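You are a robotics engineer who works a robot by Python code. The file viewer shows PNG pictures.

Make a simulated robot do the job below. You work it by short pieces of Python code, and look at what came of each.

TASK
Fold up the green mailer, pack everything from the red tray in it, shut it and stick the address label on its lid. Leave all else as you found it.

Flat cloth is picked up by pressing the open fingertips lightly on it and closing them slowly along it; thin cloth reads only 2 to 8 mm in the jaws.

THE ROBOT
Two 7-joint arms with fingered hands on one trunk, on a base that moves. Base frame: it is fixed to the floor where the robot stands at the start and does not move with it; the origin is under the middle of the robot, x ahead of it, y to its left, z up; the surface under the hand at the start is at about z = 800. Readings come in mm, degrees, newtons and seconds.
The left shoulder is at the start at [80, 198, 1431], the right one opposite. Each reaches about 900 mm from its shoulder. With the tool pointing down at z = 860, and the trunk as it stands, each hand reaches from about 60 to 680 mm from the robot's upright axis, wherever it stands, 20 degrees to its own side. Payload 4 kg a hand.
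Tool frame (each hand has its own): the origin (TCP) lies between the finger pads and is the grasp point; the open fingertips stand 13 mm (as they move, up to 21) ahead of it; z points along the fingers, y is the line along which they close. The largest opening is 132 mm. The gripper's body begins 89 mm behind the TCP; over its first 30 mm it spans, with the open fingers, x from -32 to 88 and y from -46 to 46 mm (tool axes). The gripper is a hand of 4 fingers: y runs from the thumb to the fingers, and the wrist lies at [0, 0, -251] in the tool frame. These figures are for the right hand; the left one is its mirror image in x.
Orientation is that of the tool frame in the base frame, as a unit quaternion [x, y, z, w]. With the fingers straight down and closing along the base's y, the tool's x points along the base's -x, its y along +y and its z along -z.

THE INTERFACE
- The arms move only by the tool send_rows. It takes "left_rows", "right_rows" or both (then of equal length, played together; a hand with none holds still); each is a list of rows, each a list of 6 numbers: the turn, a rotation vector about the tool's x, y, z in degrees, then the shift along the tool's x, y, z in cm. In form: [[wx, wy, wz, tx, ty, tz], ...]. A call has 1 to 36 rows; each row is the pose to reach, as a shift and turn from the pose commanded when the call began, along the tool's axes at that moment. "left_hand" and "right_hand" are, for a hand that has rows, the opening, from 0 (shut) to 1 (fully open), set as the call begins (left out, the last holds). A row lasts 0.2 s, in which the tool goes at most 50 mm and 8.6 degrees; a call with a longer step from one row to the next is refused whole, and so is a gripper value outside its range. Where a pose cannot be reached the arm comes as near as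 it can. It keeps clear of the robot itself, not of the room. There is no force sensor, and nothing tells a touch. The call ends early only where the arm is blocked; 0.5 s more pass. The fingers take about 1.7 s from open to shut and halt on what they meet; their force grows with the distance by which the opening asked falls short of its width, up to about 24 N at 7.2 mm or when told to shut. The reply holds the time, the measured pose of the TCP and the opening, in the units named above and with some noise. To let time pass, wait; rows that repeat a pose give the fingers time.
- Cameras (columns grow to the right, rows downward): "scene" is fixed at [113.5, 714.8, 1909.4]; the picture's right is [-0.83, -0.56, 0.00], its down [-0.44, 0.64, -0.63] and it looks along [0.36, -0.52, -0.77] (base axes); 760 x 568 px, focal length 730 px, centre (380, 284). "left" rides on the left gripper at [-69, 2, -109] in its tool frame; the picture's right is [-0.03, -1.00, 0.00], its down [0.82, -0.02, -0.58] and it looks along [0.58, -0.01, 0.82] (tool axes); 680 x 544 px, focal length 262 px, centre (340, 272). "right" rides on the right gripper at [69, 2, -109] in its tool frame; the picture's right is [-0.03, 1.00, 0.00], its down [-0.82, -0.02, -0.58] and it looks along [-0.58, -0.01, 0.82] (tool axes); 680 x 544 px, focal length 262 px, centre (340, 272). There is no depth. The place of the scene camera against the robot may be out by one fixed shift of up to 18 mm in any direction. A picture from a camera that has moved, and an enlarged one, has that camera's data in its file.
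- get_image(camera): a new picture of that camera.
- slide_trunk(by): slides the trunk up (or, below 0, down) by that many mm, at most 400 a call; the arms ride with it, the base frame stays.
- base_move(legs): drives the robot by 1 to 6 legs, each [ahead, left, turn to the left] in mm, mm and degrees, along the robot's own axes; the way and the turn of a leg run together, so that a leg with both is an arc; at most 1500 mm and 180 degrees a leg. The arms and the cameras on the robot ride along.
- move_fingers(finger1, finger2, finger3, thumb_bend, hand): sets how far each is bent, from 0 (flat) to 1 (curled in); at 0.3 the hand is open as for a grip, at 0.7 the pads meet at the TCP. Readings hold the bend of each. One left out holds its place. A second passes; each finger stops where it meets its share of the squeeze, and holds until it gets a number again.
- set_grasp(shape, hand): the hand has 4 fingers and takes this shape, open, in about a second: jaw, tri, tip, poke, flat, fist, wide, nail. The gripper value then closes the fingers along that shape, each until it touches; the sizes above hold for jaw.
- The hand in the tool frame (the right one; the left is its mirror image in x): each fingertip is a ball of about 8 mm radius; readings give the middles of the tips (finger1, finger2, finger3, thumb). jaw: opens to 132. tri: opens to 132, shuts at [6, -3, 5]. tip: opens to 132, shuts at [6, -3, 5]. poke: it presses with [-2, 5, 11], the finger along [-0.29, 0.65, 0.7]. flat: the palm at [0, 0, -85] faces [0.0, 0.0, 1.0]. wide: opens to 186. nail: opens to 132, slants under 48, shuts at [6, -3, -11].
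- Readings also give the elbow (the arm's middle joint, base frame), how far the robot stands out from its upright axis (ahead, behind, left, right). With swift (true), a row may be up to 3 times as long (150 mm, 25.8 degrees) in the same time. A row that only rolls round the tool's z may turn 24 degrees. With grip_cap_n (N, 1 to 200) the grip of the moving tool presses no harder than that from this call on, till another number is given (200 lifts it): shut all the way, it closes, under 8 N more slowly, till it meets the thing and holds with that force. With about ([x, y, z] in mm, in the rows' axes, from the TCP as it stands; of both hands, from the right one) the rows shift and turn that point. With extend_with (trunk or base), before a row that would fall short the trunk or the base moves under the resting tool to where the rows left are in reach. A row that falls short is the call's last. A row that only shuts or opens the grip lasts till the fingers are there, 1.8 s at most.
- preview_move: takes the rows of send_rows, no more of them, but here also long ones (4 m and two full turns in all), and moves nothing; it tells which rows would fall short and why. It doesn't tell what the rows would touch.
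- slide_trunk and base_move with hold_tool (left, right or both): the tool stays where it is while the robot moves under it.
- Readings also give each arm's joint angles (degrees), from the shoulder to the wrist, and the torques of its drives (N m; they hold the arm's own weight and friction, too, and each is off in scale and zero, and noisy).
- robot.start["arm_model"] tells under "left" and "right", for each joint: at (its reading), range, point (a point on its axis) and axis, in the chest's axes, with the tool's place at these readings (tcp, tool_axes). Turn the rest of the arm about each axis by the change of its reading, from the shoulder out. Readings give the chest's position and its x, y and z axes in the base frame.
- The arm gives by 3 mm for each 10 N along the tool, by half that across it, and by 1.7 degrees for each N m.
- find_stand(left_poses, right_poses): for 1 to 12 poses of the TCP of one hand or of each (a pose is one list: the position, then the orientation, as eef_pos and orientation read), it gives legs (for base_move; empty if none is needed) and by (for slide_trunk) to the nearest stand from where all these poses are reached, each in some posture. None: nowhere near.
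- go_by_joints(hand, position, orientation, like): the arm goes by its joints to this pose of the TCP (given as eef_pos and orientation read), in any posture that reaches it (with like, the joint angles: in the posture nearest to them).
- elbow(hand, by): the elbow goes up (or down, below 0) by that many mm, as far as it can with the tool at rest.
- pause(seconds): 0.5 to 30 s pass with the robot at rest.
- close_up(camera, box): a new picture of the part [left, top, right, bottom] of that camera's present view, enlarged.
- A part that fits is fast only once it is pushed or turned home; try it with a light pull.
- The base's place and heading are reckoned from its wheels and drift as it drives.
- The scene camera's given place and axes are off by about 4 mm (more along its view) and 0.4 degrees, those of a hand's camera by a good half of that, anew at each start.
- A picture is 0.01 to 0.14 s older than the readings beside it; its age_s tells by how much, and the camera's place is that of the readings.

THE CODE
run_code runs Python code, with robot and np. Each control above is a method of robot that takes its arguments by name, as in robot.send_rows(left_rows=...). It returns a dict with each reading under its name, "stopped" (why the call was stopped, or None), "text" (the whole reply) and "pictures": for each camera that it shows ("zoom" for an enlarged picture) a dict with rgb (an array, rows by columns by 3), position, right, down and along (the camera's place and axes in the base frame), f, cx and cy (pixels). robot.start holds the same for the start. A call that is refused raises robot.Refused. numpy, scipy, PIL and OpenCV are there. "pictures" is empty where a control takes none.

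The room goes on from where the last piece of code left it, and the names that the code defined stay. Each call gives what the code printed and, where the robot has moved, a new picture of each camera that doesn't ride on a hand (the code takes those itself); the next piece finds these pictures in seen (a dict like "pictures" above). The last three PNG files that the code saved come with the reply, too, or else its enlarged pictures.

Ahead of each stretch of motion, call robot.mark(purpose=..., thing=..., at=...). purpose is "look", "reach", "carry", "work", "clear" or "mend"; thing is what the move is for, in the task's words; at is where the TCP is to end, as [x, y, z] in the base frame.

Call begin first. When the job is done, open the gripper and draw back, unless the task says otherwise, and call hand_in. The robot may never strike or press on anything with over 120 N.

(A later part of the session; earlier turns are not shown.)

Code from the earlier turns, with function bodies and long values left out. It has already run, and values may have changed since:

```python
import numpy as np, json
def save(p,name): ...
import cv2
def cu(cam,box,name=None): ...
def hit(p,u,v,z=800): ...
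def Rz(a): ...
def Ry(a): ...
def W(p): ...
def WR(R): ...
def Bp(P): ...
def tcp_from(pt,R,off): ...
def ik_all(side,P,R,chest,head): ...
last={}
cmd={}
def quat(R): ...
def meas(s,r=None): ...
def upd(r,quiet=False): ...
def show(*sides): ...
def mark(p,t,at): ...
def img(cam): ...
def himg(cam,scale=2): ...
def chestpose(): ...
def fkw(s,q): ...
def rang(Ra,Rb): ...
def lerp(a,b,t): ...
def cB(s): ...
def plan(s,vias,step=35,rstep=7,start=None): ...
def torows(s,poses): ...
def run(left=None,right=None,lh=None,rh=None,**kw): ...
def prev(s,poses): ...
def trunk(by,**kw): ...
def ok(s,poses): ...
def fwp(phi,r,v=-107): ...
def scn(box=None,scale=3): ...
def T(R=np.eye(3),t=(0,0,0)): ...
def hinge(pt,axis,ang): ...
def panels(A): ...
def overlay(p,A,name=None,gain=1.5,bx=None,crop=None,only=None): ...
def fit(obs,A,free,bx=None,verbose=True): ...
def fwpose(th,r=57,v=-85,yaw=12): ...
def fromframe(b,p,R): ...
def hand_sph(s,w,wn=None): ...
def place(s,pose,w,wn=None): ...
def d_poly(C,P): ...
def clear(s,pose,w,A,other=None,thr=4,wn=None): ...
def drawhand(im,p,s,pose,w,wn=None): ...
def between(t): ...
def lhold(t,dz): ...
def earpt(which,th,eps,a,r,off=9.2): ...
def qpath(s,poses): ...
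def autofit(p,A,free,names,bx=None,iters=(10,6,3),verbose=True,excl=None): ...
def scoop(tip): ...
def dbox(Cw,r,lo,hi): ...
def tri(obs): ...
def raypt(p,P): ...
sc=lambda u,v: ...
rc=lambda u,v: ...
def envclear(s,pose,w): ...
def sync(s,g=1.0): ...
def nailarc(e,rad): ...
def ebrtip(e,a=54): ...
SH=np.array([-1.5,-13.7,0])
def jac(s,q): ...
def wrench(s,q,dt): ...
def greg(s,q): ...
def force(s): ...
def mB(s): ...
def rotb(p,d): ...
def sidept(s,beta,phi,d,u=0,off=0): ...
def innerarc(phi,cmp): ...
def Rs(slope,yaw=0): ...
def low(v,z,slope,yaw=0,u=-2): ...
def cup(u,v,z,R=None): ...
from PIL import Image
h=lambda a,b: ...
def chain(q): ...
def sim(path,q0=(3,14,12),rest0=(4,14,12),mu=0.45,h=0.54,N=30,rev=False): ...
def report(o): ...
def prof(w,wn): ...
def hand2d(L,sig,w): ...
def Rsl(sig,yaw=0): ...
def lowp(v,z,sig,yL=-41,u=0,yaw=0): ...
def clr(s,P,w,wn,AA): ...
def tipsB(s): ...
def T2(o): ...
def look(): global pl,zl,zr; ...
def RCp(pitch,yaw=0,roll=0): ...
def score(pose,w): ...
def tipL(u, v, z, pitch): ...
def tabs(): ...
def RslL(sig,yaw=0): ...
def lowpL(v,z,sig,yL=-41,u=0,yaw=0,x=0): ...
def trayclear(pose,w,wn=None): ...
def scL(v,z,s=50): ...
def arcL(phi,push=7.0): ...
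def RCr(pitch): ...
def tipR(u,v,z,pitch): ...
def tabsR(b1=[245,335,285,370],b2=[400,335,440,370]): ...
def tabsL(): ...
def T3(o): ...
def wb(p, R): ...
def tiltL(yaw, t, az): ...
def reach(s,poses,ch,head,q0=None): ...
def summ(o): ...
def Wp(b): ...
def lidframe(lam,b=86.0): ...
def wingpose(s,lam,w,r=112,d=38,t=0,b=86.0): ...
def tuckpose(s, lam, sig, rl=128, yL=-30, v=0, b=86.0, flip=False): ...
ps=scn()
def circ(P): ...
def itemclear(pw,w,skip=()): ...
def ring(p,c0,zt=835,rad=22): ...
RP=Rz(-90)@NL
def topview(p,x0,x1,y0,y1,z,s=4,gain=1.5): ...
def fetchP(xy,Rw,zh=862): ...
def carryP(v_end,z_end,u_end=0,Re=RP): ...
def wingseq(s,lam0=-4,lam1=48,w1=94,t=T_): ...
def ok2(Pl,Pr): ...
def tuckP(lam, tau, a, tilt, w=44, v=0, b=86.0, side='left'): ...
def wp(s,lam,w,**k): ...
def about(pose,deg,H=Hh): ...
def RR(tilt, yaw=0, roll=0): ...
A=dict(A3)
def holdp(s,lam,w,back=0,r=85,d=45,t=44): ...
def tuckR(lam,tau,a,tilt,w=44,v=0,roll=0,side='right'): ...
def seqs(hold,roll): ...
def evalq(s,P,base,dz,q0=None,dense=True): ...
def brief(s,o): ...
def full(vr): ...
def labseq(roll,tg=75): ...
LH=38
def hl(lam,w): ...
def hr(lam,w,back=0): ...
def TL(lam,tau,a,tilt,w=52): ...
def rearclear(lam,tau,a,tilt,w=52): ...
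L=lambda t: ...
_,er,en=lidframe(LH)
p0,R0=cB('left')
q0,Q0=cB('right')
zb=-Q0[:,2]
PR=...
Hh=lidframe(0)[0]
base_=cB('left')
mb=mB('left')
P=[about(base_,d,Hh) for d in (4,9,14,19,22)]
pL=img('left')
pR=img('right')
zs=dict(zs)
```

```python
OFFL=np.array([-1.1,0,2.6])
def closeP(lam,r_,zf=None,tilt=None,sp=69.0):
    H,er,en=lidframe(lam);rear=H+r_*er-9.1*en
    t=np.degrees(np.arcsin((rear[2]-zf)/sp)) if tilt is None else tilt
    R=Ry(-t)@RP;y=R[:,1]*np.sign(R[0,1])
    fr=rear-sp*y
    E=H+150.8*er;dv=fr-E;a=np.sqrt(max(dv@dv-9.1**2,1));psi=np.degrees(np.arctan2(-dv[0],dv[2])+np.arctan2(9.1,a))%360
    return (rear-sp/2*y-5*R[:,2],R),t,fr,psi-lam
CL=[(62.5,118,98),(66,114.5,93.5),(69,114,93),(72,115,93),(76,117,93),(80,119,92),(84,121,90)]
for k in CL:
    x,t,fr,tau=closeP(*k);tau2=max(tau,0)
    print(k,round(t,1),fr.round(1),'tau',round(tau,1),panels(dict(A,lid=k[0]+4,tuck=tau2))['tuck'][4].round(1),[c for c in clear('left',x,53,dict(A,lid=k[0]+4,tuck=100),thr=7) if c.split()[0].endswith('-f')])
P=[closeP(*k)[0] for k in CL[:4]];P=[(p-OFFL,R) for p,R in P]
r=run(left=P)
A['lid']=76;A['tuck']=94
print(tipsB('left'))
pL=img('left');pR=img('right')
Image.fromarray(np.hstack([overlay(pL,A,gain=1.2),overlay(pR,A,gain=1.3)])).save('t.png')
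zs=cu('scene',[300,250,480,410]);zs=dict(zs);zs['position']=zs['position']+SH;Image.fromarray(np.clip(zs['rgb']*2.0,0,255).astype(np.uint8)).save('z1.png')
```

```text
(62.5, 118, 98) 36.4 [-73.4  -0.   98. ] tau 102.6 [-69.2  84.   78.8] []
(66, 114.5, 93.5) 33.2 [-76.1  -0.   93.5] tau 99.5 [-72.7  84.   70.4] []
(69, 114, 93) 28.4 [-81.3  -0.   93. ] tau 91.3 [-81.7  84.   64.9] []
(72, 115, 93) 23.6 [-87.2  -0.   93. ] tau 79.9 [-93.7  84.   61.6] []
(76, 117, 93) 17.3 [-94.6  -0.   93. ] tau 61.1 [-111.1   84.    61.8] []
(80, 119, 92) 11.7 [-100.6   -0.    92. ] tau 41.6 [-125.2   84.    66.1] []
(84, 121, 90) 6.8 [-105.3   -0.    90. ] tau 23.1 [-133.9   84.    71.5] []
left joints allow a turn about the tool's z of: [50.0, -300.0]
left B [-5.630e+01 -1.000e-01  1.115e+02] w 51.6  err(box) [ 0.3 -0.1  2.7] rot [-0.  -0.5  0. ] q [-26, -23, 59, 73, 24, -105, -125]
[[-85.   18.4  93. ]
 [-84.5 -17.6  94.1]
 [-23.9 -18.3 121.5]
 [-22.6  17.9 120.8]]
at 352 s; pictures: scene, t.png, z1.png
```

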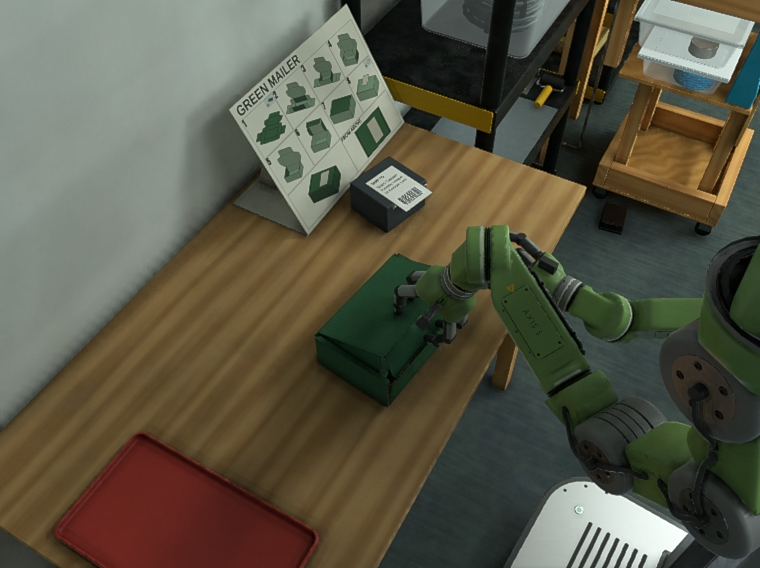

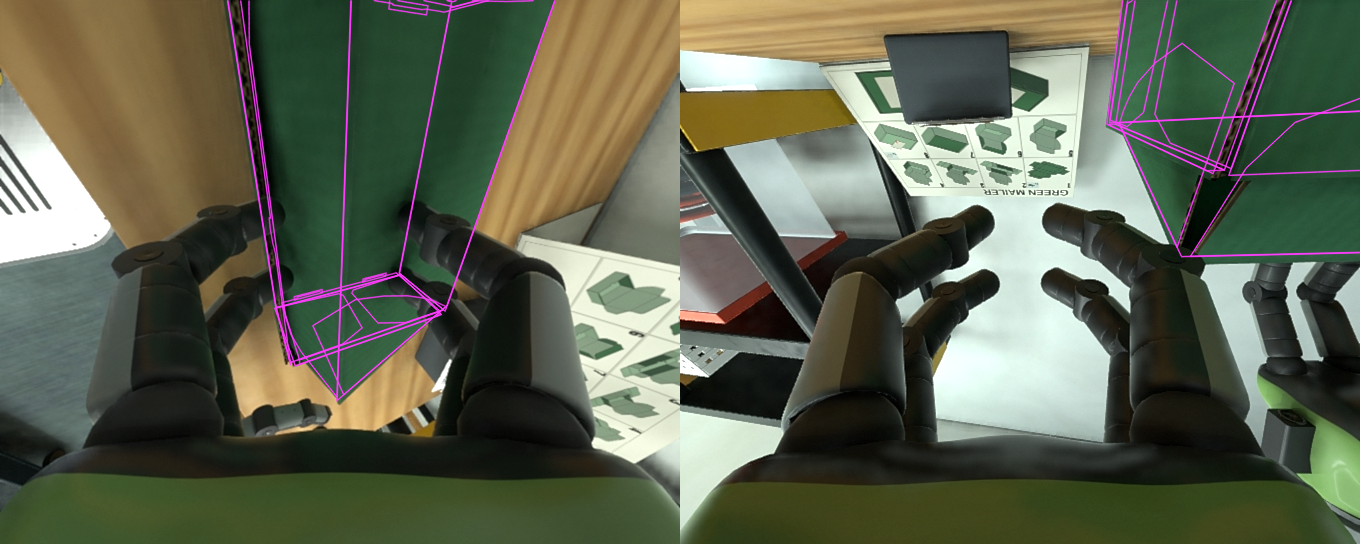

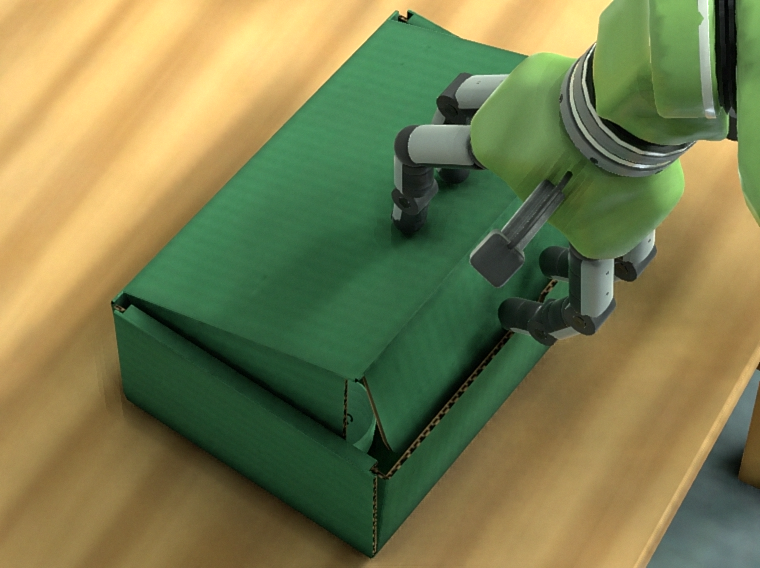

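```python
P=[closeP(*k)[0] for k in CL[4:]]+[closeP(87.5,123,tilt=3)[0],closeP(90,124,tilt=1)[0],closeP(91.7,124,tilt=0)[0]]
P=[(p-OFFL,R) for p,R in P]
mark('work','press the mailer lid shut',W(P[-1][0]))
r=run(left=P);force('left')
A['lid']=95;A['tuck']=88
print(tipsB('left'))
pL=img('left');pR=img('right')
Image.fromarray(np.hstack([overlay(pL,A,gain=1.2),overlay(pR,A,gain=1.3)])).save('t.png')
zs=cu('scene',[300,250,480,410]);zs=dict(zs);zs['position']=zs['position']+SH;Image.fromarray(np.clip(zs['rgb']*2.0,0,255).astype(np.uint8)).save('z1.png')
```

```text
left joints allow a turn about the tool's z of: [60.0, -300.0]
left B [-74.3   0.5  88.2] w 51.0  err(box) [0.8 0.5 4. ] rot [-0.1 -0.6  0.1] q [-22, -8, 63, 48, 45, -127, -116]
left pushes with [ 0.5  2.  -5.4] N, moment [-0.16  0.45  0.  ]
[[-108.5   17.9   82. ]
 [-108.9  -17.1   82.7]
 [ -41.9  -17.2   83.3]
 [ -39.8   18.4   83.3]]
at 353 s; pictures: scene, t.png, z1.png
```

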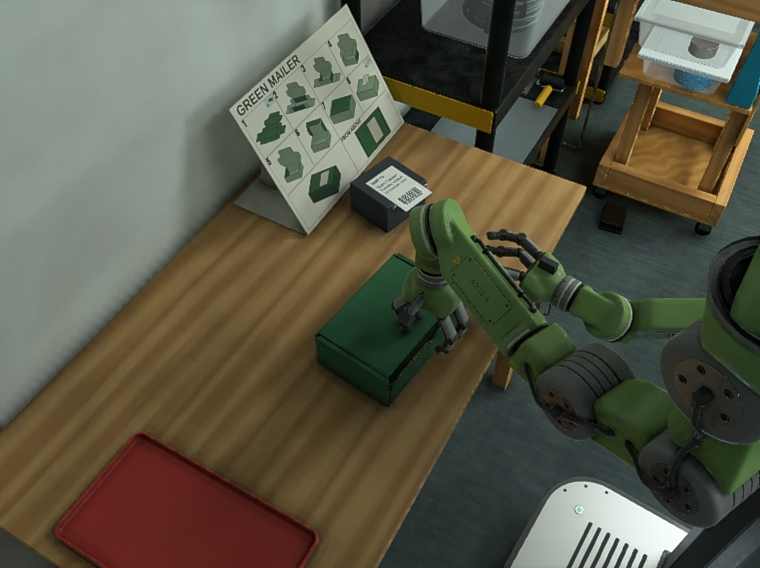

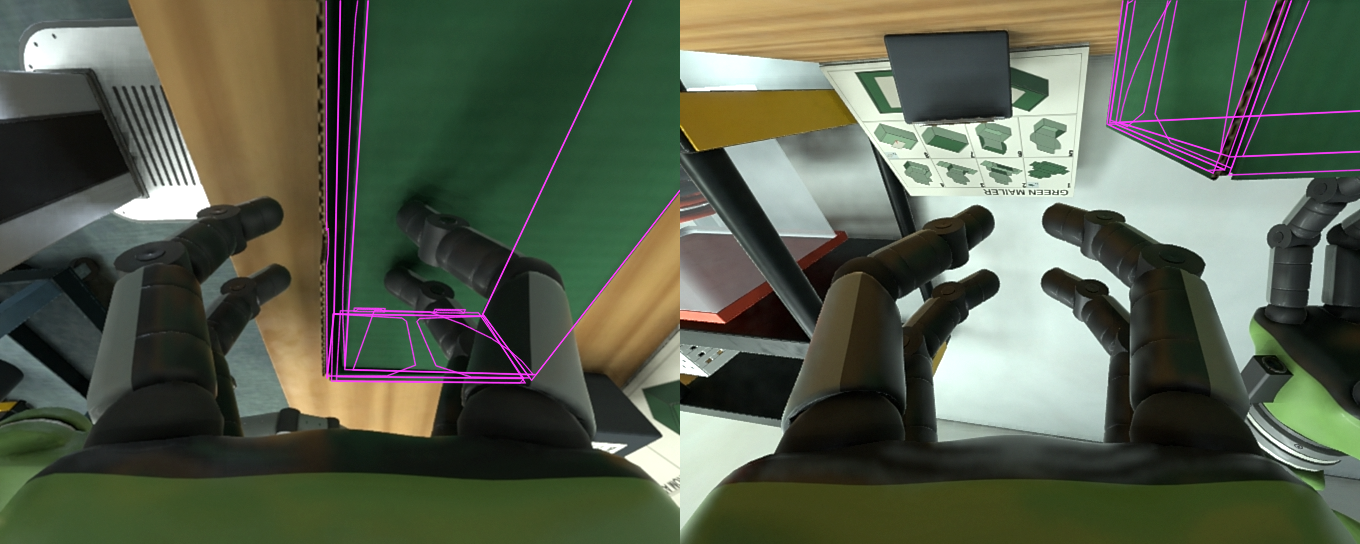

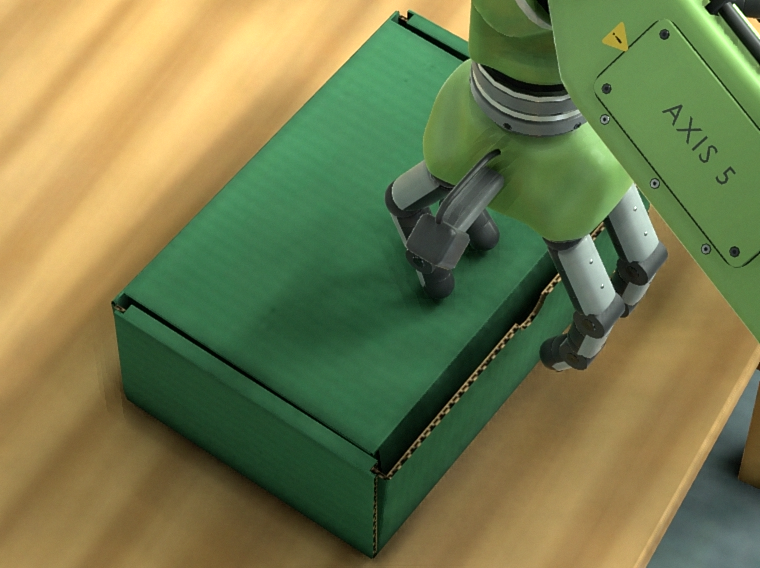

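```python
p0,R0=cB('left')
r=run(left=[(p0+[0,0,-2],R0),(p0+[0,0,-4.5],R0)]);force('left')
print(tipsB('left'))
def sz(box,name,g=2.0):
    z=cu('scene',box);z=dict(z);z['position']=z['position']+SH;Image.fromarray(np.clip(z['rgb']*g,0,255).astype(np.uint8)).save(name);return z
zc=sz([355,350,415,410],'z1.png',2.3)
```

```text
left joints allow a turn about the tool's z of: [60.0, -300.0]
left B [-75.5  -0.1  87.4] w 51.0  err(box) [-0.4 -0.1  7.7] rot [ 0.  -1.1  0.1] q [-22, -8, 62, 48, 45, -127, -116]
left pushes with [  0.1  -1.7 -11.3] N, moment [0.3  0.15 0.02]
[[-109.6   17.3   80.9]
 [-110.   -17.7   81.5]
 [ -43.   -17.7   82.8]
 [ -42.8   18.1   82.5]]
at 354 s; pictures: scene, z1.png
```

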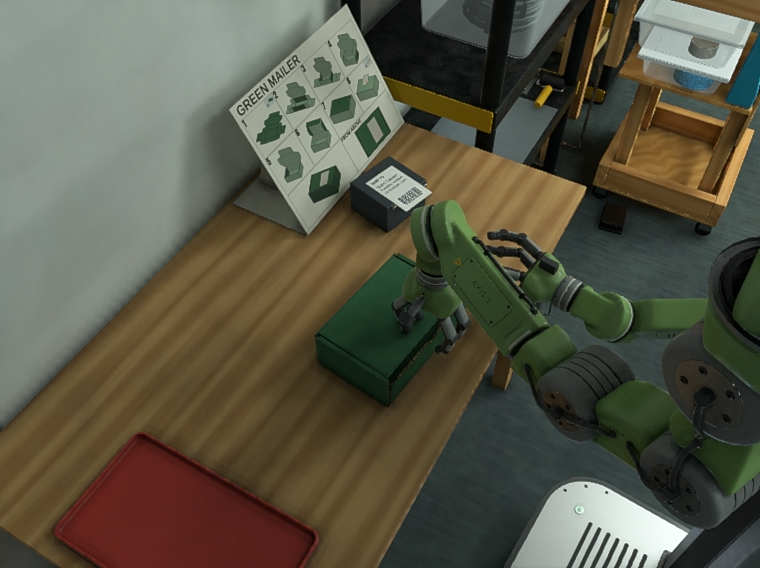

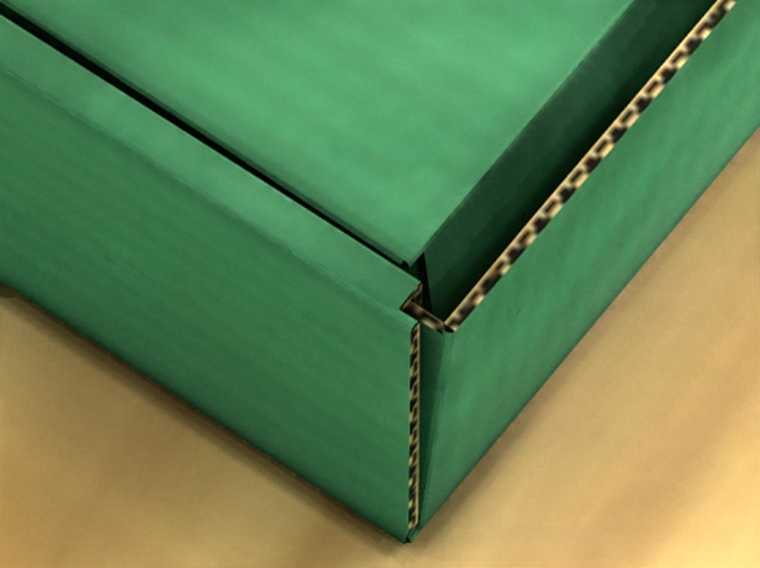

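```python
p0,R0=cB('left')
mark('clear','mailer lid',W(p0+[0,0,30]))
r=run(left=[(p0+[0,0,10],R0),(p0+[0,0,20],R0),(p0+[0,0,30],R0)]);force('left')
print(tipsB('left'))
zc2=sz([355,350,415,410],'z1.png',2.3)
pR=img('right');overlay(pR,A,'t.png',gain=1.3)
```

```text
left joints allow a turn about the tool's z of: [80.0, -290.0]
left B [-74.8   0.2 109.3] w 52.5  err(box) [ 0.3  0.2 -0.4] rot [ 0.2 -0.2  0.1] q [-22, -9, 67, 47, 48, -132, -113]
left pushes with [ 6.4 -1.2  0. ] N, moment [0.35 1.55 0.01]
[[-109.    17.7  103.5]
 [-109.4  -17.3  104. ]
 [ -41.4  -17.2  103.7]
 [ -40.1   18.   105. ]]
at 355 s; pictures: scene, z1.png, t.png
```

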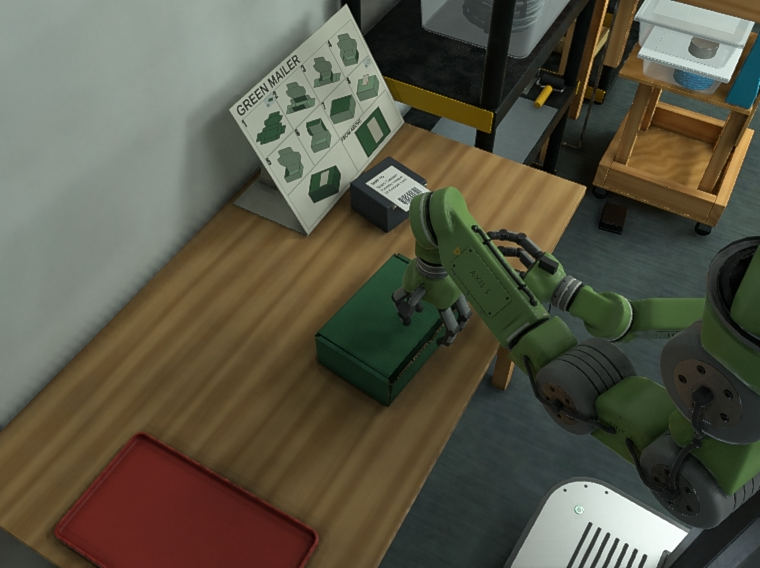

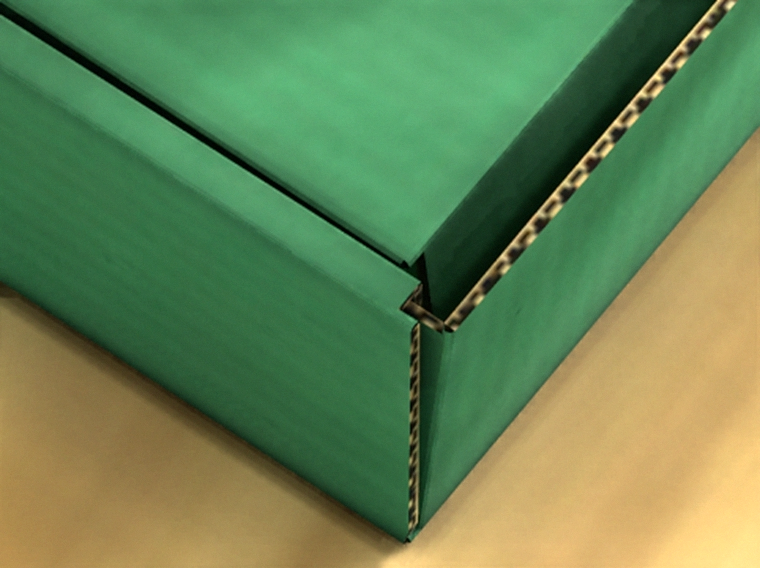

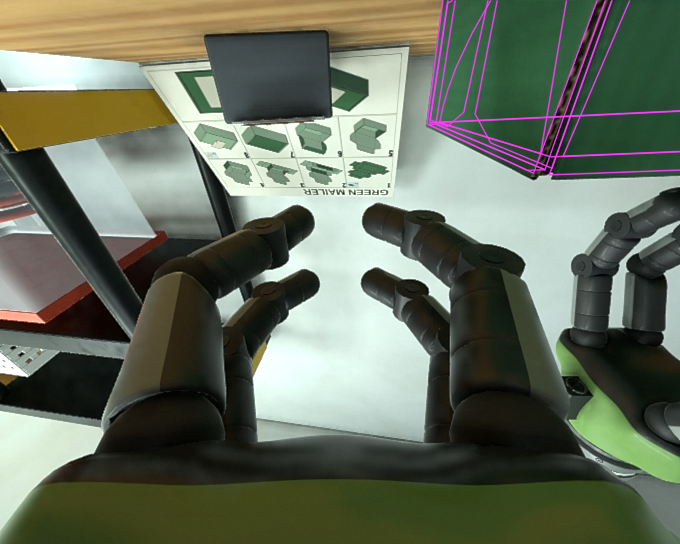

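```python
zl=sz([345,145,445,235],'z1.png',1.4)
zr=cu('right',[200,80,340,150],'l0.png')
zk=sz([300,90,410,215],'t.png',1.4)
```

```text
at 355 s; pictures: z1.png, l0.png, t.png
```

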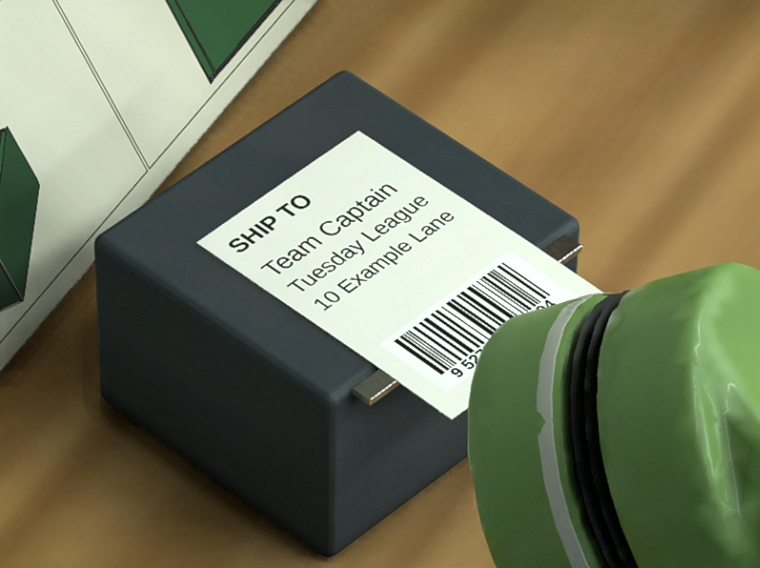

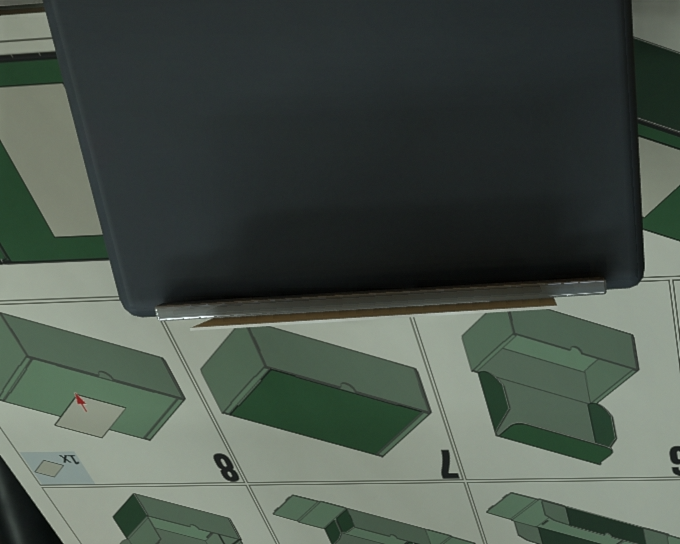

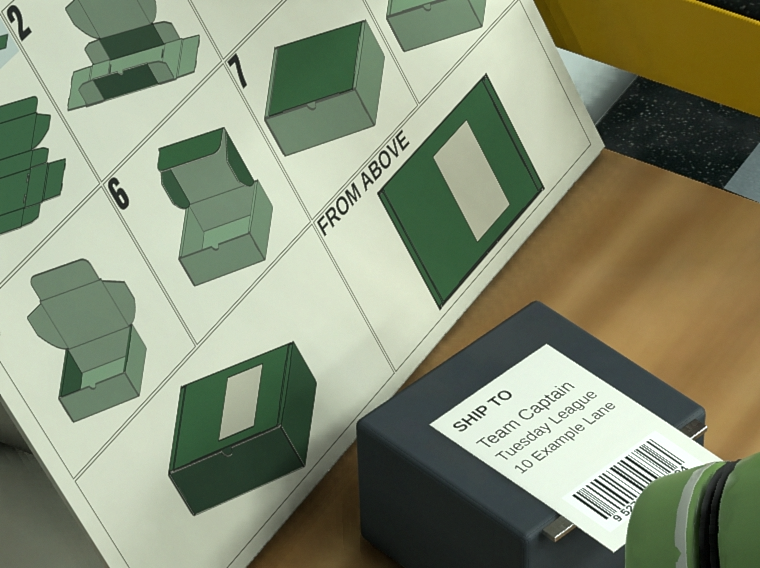

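```python
Hm=cv2.getPerspectiveTransform(np.float32([(378,191),(487,73),(544,188),(441,308)]),np.float32([(78.5,122.6),(78.5,-122.6),(-78.5,-122.6),(-78.5,122.6)]))
q=cv2.perspectiveTransform(np.float32([[(434,154),(467,120),(509,207),(477,241)]]),Hm)[0];print(q.round(1),q.mean(0))
print('label FL',tri([(zl,(451,419)),(zr,(555,304))]))
print('lip L',tri([(zl,(370,402)),(zr,(605,293))]),'lip R',tri([(zl,(582,246)),(zr,(158,318))]))
for zz in (871,873,875): print(zz,[hit(zl,*u,zz).round(1) for u in [(451,419),(197,241),(359,130),(370,402),(582,246),(332,398)]])
```

```text
[[ 58.6  17.2]
 [ 56.8 -56.6]
 [-59.4 -53.5]
 [-56.9  20.4]] [ -0.22162724 -18.136234  ]
label FL (array([ 652.85424127, -185.07150541,  875.70228221]), [0.3, 0.3])
lip L (array([ 678.1365305 , -177.17081445,  875.97529319]), [0.0, 0.0]) lip R (array([ 660.96225238, -276.18444586,  875.72090057]), [0.3, 0.3])
871 [array([ 655.4, -189.5,  871. ]), array([ 769.4, -211.7,  871. ]), array([ 755.7, -287.2,  871. ]), array([ 680.9, -181.4,  871. ]), array([ 663.4, -281.1,  871. ]), array([ 691.9, -176. ,  871. ])]
873 [array([ 654.3, -187.8,  873. ]), array([ 768.2, -209.9,  873. ]), array([ 754.4, -285.3,  873. ]), array([ 679.8, -179.7,  873. ]), array([ 662.4, -279.2,  873. ]), array([ 690.8, -174.3,  873. ])]
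875 [array([ 653.3, -186.1,  875. ]), array([ 766.9, -208.2,  875. ]), array([ 753.2, -283.4,  875. ]), array([ 678.7, -178. ,  875. ]), array([ 661.3, -277.3,  875. ]), array([ 689.6, -172.7,  875. ])]
at 355 s; pictures: none, as the robot has not moved
```

```python
p00=robot.start['pictures']['scene'];pn=img('scene')
def crop(p,b,s=5): return np.array(Image.fromarray(np.clip(p['rgb']*1.3,0,255).astype(np.uint8)).crop(b).resize(((b[2]-b[0])*s,(b[3]-b[1])*s),Image.BICUBIC))
Image.fromarray(np.hstack([crop(p00,(330,130,460,250)),crop(pn,(330,130,460,250))])).save('t.png')
print(SH,p00['position'],pn['position'])
```

```text
[ -1.5 -13.7   0. ] [ 113.5  714.8 1909.4] [ 113.4  714.7 1909.4]
at 355 s; pictures: t.png
```

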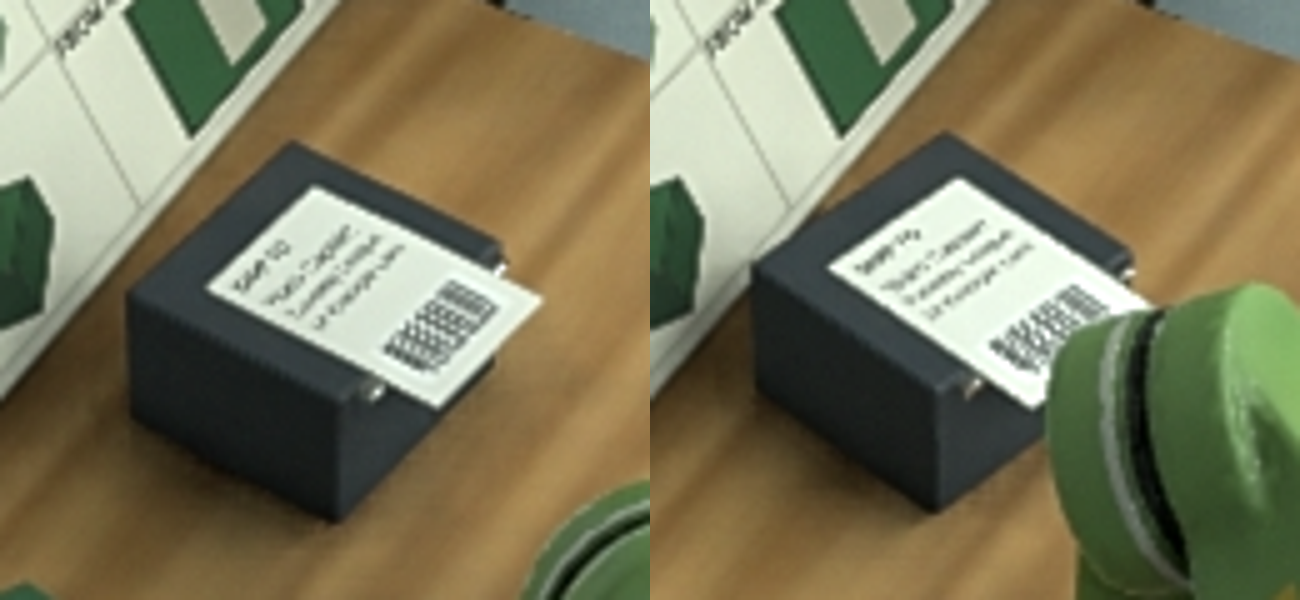

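```python
def sp(p): p=dict(p);p['position']=np.array([113.5,714.8,1909.4])+SH;return p
c0_=np.array([hit(sp(p00),330+u/5,130+v/5,875) for u,v in [(126,297),(293,141),(503,243),(337,402)]])
c1_=np.array([hit(sp(pn),330+(u-650)/5,130+v/5,875) for u,v in [(751,268),(947,131),(1135,249),(938,393)]])
print(c0_.round(),c1_.round(),(c1_.mean(0)-c0_.mean(0)).round(1),[round(np.degrees(np.arctan2(*(c[0]+c[1]-c[2]-c[3])[1::-1])),1) for c in (c0_,c1_)])
Image.fromarray(np.hstack([crop(ps,(330,130,460,250)),crop(pn,(330,130,460,250))])).save('t.png')
```

```text
[[ 775. -180.  875.]
 [ 772. -299.  875.]
 [ 664. -295.  875.]
 [ 670. -178.  875.]] [[ 793. -189.  875.]
 [ 774. -306.  875.]
 [ 668. -288.  875.]
 [ 689. -172.  875.]] [11.  -0.1  0. ] [np.float64(-1.6), np.float64(-9.4)]
at 355 s; pictures: t.png
```

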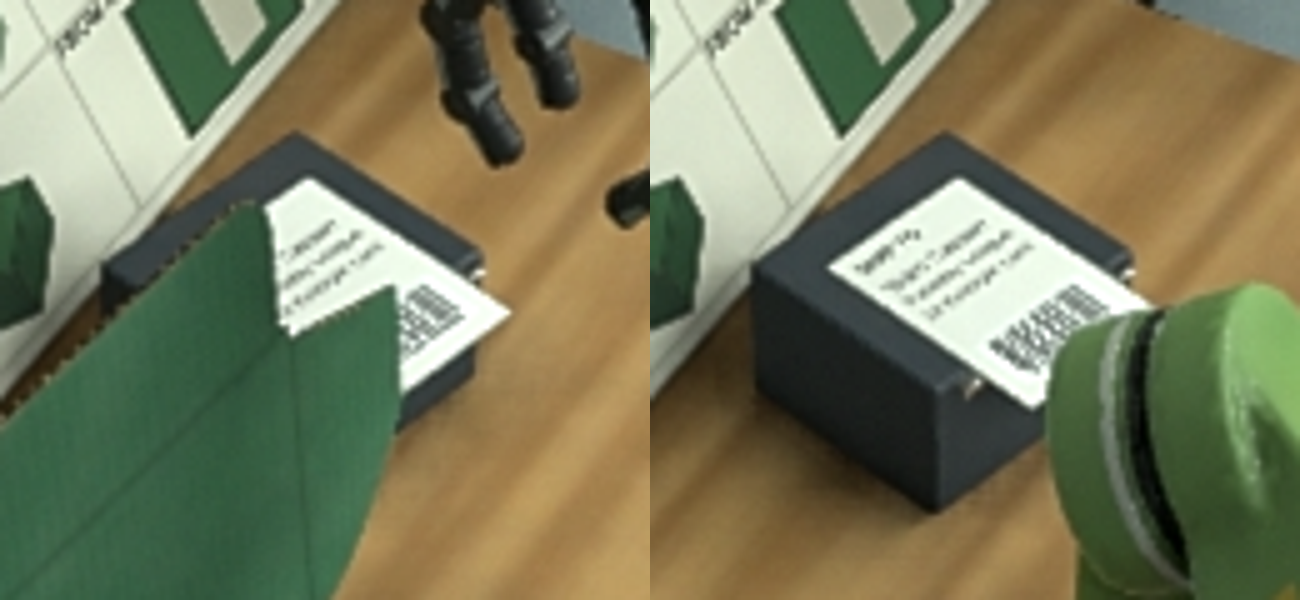

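```python
A.update(lid=95.5,tuck=85,wl=88,wr=88)
LAB=dict(c=np.array([646.,-223,875.5]),a=-10.8)
def labpose(back=0,tilt=72,ins=11):
    ax=Rz(LAB['a'])@np.array([1.,0,0]);R=Rz(LAB['a'])@RR(tilt,0,180)
    return wb(LAB['c']+(ins-back)*ax-5*R[:,2],R)
def placeR(tilt,h,u=-40,v=-18): 
    R=RR(tilt,0,180);return (np.array([u,v,h])-5*R[:,2],R)
for tilt in (65,72,80):
    ap=labpose(40,tilt);g=labpose(0,tilt);c0=cB('right')
    P=plan('right',[(np.array([-30,-232,112.]),lerp(c0,ap,0.5)[1]),(ap[0]+[-25,3,8],lerp(c0,ap,0.95)[1]),ap+(20,),g],rstep=8)
    P2=plan('right',[(g[0]+[0,0,45],g[1]),(np.array([30,-160,150.]),RR(66,-4,180)),placeR(62,135),placeR(50,95)],start=g)
    q=qpath('right',P+P2);print(tilt,len(P),ok('right',P+P2),[x[1] for x in q[len(P)-1::6]],q[-1],[c for x in P for c in clear('right',x,26,A,thr=10)])
for tilt in (45,50,55,60): print(tilt,clear('right',placeR(tilt,95),0,A,thr=4),clear('right',placeR(tilt,97),8,A,thr=4))
```

```text
65 14 every row is in reach [[-1, -10, 39, 56, -22, -26, 38], [-21, -33, 49, 81, -27, -48, 57], [-42, -26, 51, 73, -17, -74, 72]] (0, [-42, -26, 51, 73, -17, -74, 72]) []
72 14 every row is in reach [[-1, -8, 31, 58, -47, -17, 58], [-21, -36, 55, 76, -29, -46, 58], [-42, -29, 57, 68, -18, -72, 73]] (0, [-42, -29, 57, 68, -18, -72, 73]) []
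80 14 every row is in reach [[-1, 3, 8, 68, -93, -14, 103], [-21, -46, 76, 58, -37, -40, 65], [-42, -38, 77, 49, -23, -65, 76]] (0, [-42, -38, 77, 49, -23, -65, 76]) []
45 [] []
50 [] []
55 ['f31-f 1'] ['f31-f 1']
60 ['f31-f -3', 'th1-lid 3', 'th1-tuck 3'] ['f31-f -2', 'f31-lid 3', 'f31-tuck 3']
at 355 s; pictures: scene
```

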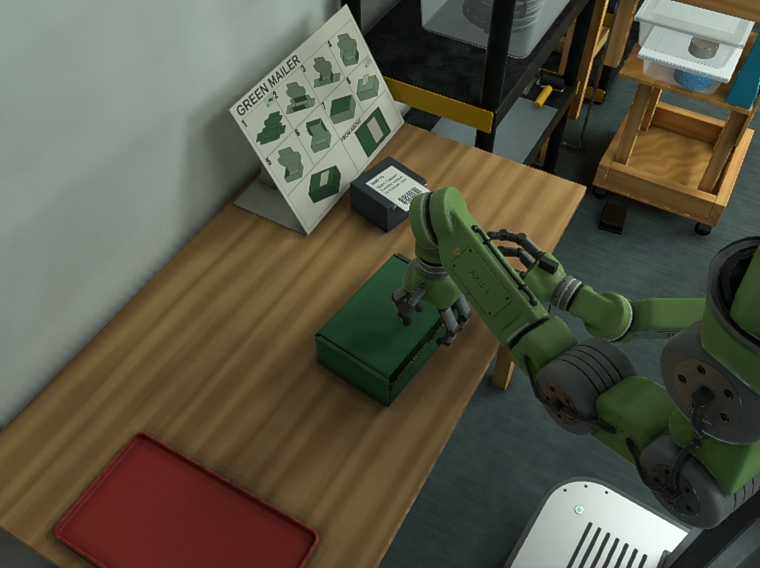

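```python
TG=70
ap=labpose(38,TG);c0=cB('right')
P=plan('right',[(np.array([-30,-232,112.]),lerp(c0,ap,0.5)[1]),(ap[0]+[-22,3,6],lerp(c0,ap,0.95)[1]),ap+(20,)],rstep=8)
PLw=plan('left',[(np.array([-40,30,128.]),RP,20),(np.array([52,85,135.]),RP,20)])
print(len(P),len(PLw),ok2((PLw+[PLw[-1]]*20)[:len(P)],P)[:60])
mark('reach','address label on its dispenser',W(labpose(0,TG)[0]))
r=run(left=PLw,right=P,lh=6/186,rh=28/132)
pR=img('right');save(pR,'l0.png')
zr=cu('right',[240,120,440,280],'t.png')
zl=sz([345,145,445,235],'z1.png',1.4)
```

```text
13 8 every row is in reach
left fingertips at the last pose, as n
left joints allow a turn about the tool's z of: [50.0, -310.0]
right joints allow a turn about the tool's z of: [130.0, -300.0]
left B [ 52.1  85.6 136.8] w 6.3  err(box) [0.1 0.6 1.8] rot [ 0.2 -0.2  0.1] q [-9, 24, 44, 34, 45, -127, -129]
right B [  93.6 -259.    78.1] w 28.8  err(box) [-1.1 -1.5  0.9] rot [ 0.2 -0.1 -0. ] q [-2, -18, 37, 64, -38, -21, 52]
at 359 s; pictures: scene, l0.png, t.png, z1.png
```

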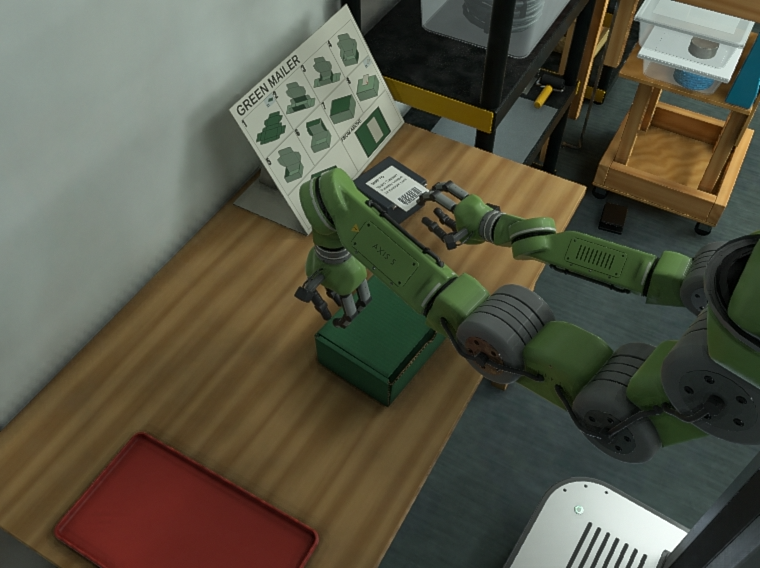

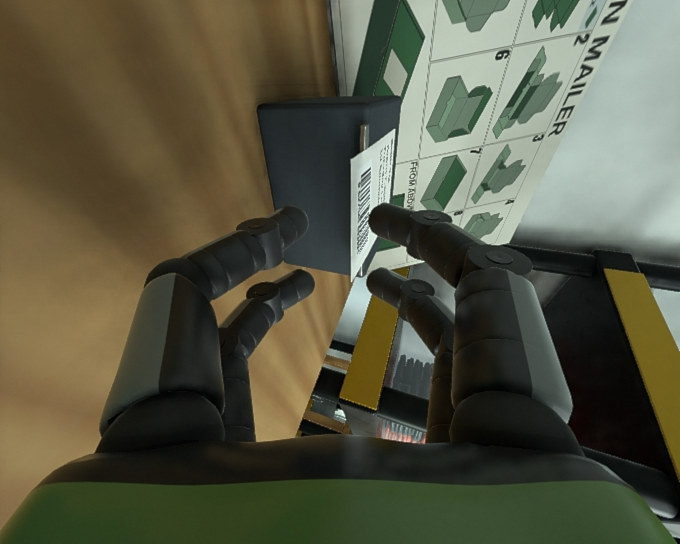

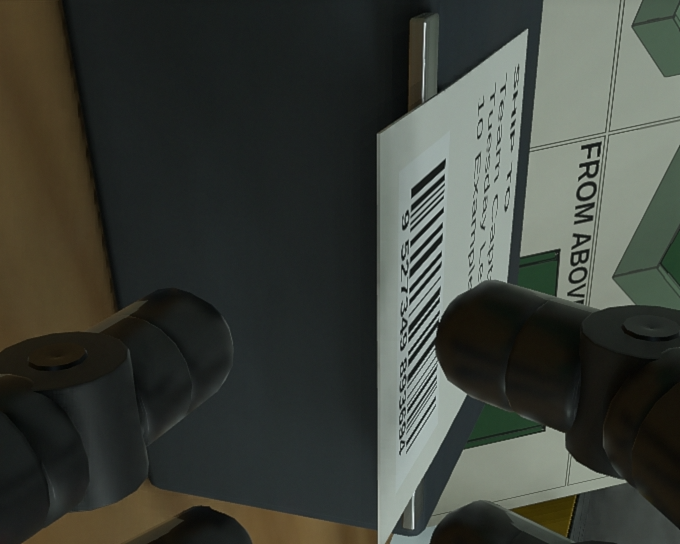

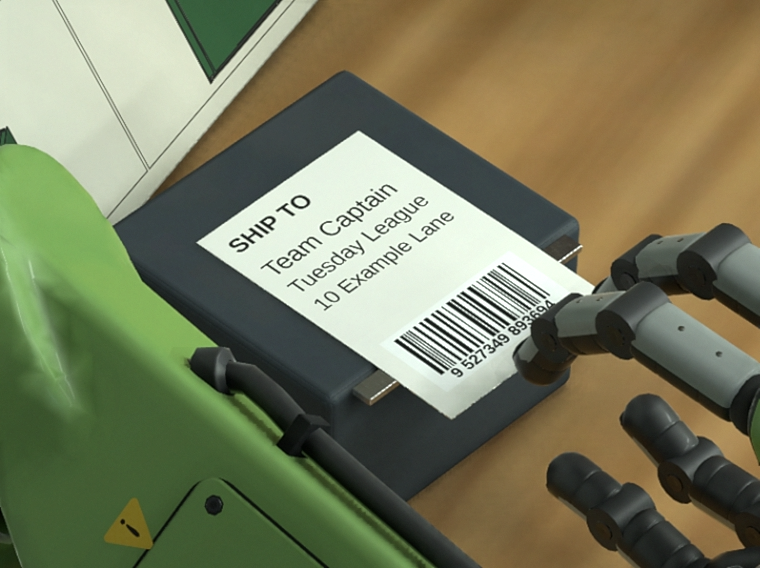

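```python
for a_,b_ in [((451,419),(379,133)),((197,241),(528,29)),((370,402),(424,15))]: print(tri([(zl,a_),(zr,b_)]))
print([hit(pR,*u,875.7).round(1) for u in [(351.5,159),(351.5,283)]], meas('right')[0],cmd['right'][0])
```

```text
(array([ 653.23743287, -185.65792623,  874.9116997 ]), [0.4, 0.4])
(array([ 766.00825   , -206.75779192,  876.33358399]), [0.2, 0.2])
(array([ 678.50038546, -177.3309087 ,  875.07527564]), [0.4, 0.4])
[array([ 650.4, -184.1,  875.7]), array([ 635.3, -259.6,  875.7])] [ 613.7 -218.5  878.1] [ 614.86300383 -217.06030031  877.21010072]
at 359 s; pictures: none, as the robot has not moved
```

```python
LAB['c']=np.array([646.,-223,875.3]);OFFR=np.array([1.0,1.3,-0.8])
g=labpose(0,TG,12);g=(g[0]+OFFR,g[1])
r=run(right=plan('right',[g+(15,)]))
r=run(right=[g],rh=0,grip_cap_n=12)
print([ (meas('right')[0]+meas('right')[1]@np.array(t)).round(1) for t in last['right_fingertips']],last['right_fingertips'])
pR=img('right');save(pR,'l0.png')
zl2=sz([345,145,445,235],'z1.png',1.4)
```

```text
right joints allow a turn about the tool's z of: [130.0, -300.0]
right B [ 134.9 -262.2   76.1] w 28.8  err(box) [ 0.6 -0.4 -0.1] rot [ 0.2 -0.1 -0. ] q [-1, -9, 34, 57, -38, -19, 51]
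right joints allow a turn about the tool's z of: [130.0, -300.0]
right B [ 134.8 -262.3   76.6] w 0.0  err(box) [ 0.5 -0.5  0.4] rot [ 0.3 -0.2  0.1] q [-1, -9, 34, 57, -38, -19, 51]
[array([ 665.3, -207.5,  882.2]), array([ 658.7, -242.8,  881.3]), array([ 654. , -241.2,  868.4]), array([ 660.6, -206.7,  869.1])] [[17.8, 7.7, 5.1], [-18.1, 7.0, 5.4], [-17.5, -6.8, 5.2], [17.7, -6.2, 5.1]]
at 361 s; pictures: scene, l0.png, z1.png
```

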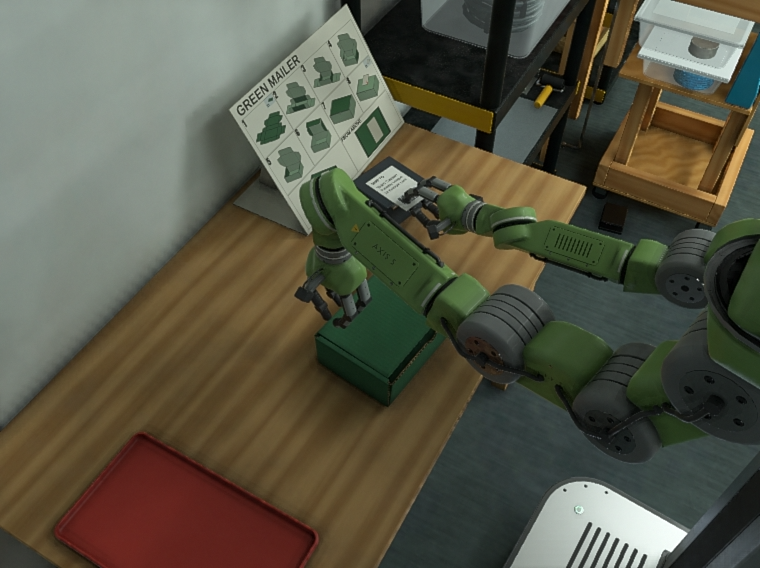

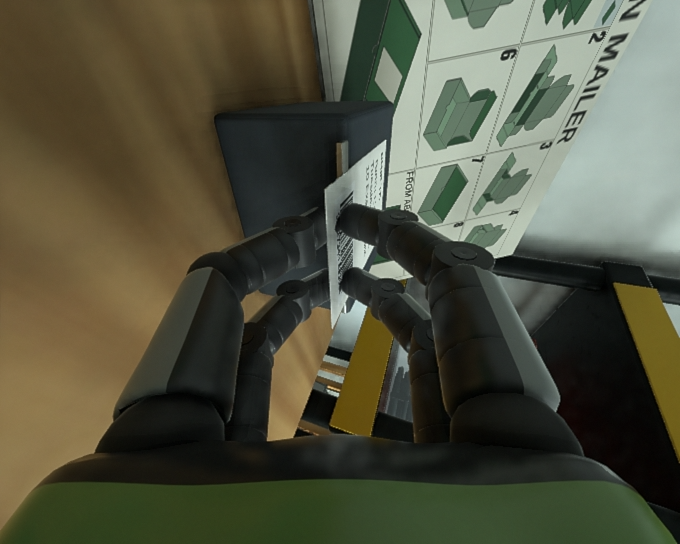

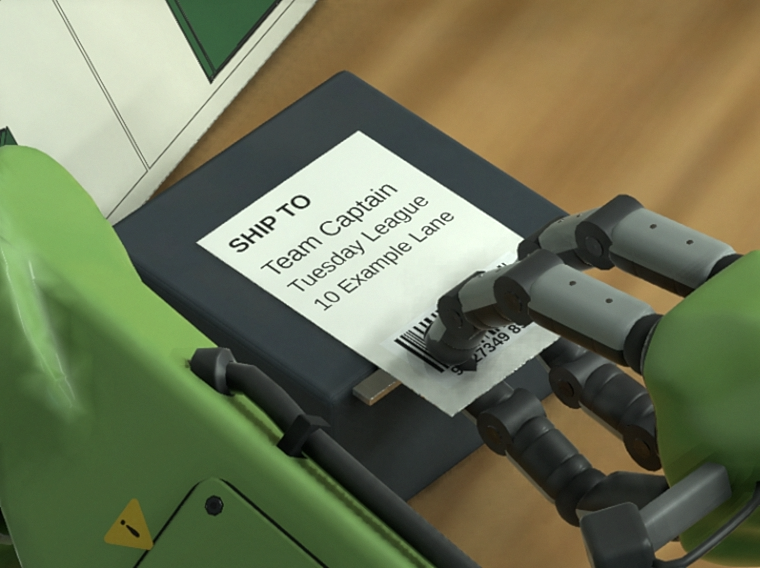

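```python
p0,R0=cB('right')
mark('carry','address label onto the mailer lid',W(placeR(50,95)[0]))
r=run(right=[(p0+[0.2,0,6],R0),(p0+[0.6,0,13],R0),(p0+[1.5,0,22],R0)])
force('right')
pR=img('right');save(pR,'l0.png')
zl2=sz([345,135,445,235],'z1.png',1.4)
```

```text
right joints allow a turn about the tool's z of: [130.0, -290.0]
right B [ 134.2 -262.7   97.8] w 0.0  err(box) [-1.6 -0.9 -0.4] rot [0.3 0.1 0.1] q [-1, -12, 40, 57, -31, -22, 45]
right pushes with [ 1.3 -0.5  0.6] N, moment [0.17 0.14 0.23]
at 362 s; pictures: scene, l0.png, z1.png
```

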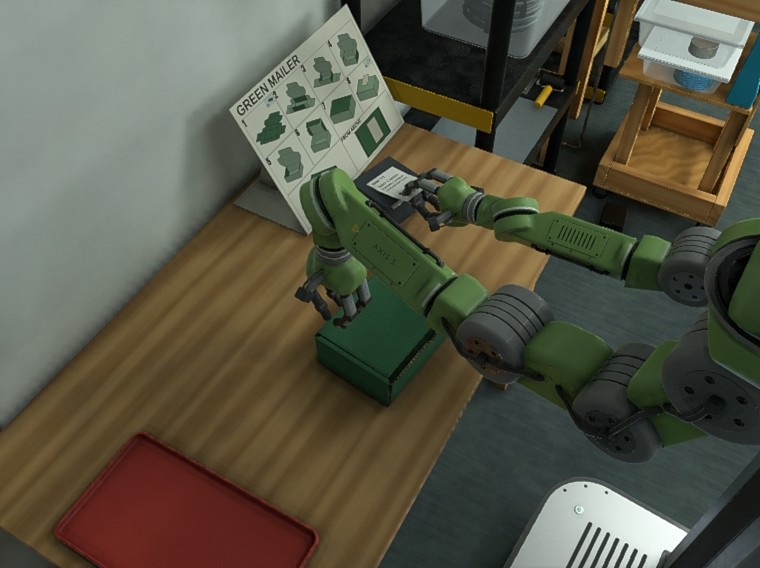

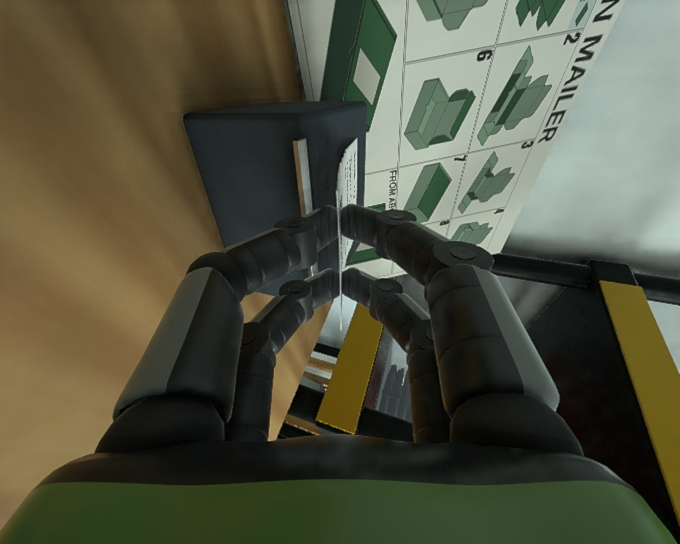

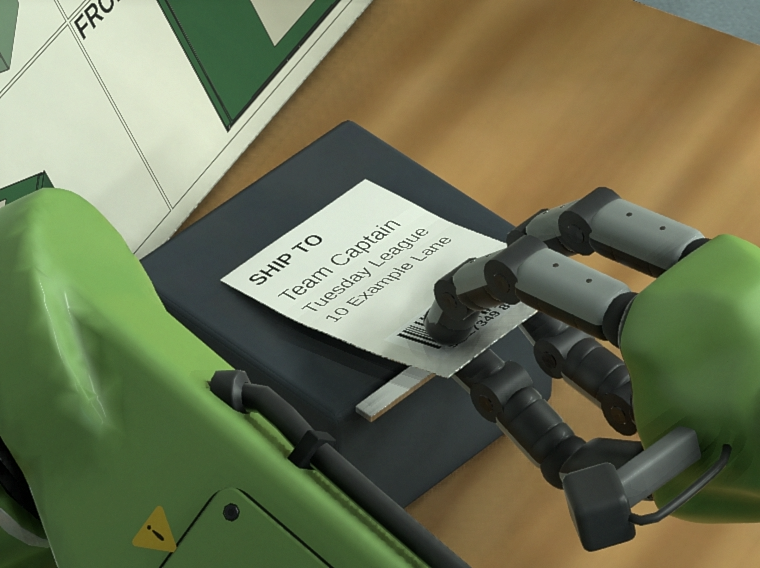

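```python
p0,R0=cB('right')
r=run(right=[(p0+[0,0,12],R0),(p0+[-1,1,27],R0),(p0+[-4,4,45],R0)])
force('right')
pR=img('right');save(pR,'l0.png')
zl2=sz([345,135,445,235],'z1.png',1.4)
```

```text
right joints allow a turn about the tool's z of: [130.0, -270.0]
right B [ 131.9 -258.4  144.2] w 0.0  err(box) [ 0.1 -0.6  1. ] rot [ 0.2 -0.1 -0. ] q [-2, -18, 49, 61, -22, -29, 38]
right pushes with [ 2.9  0.9 -1.4] N, moment [-0.17 -0.52 -0.52]
at 364 s; pictures: scene, l0.png, z1.png
```

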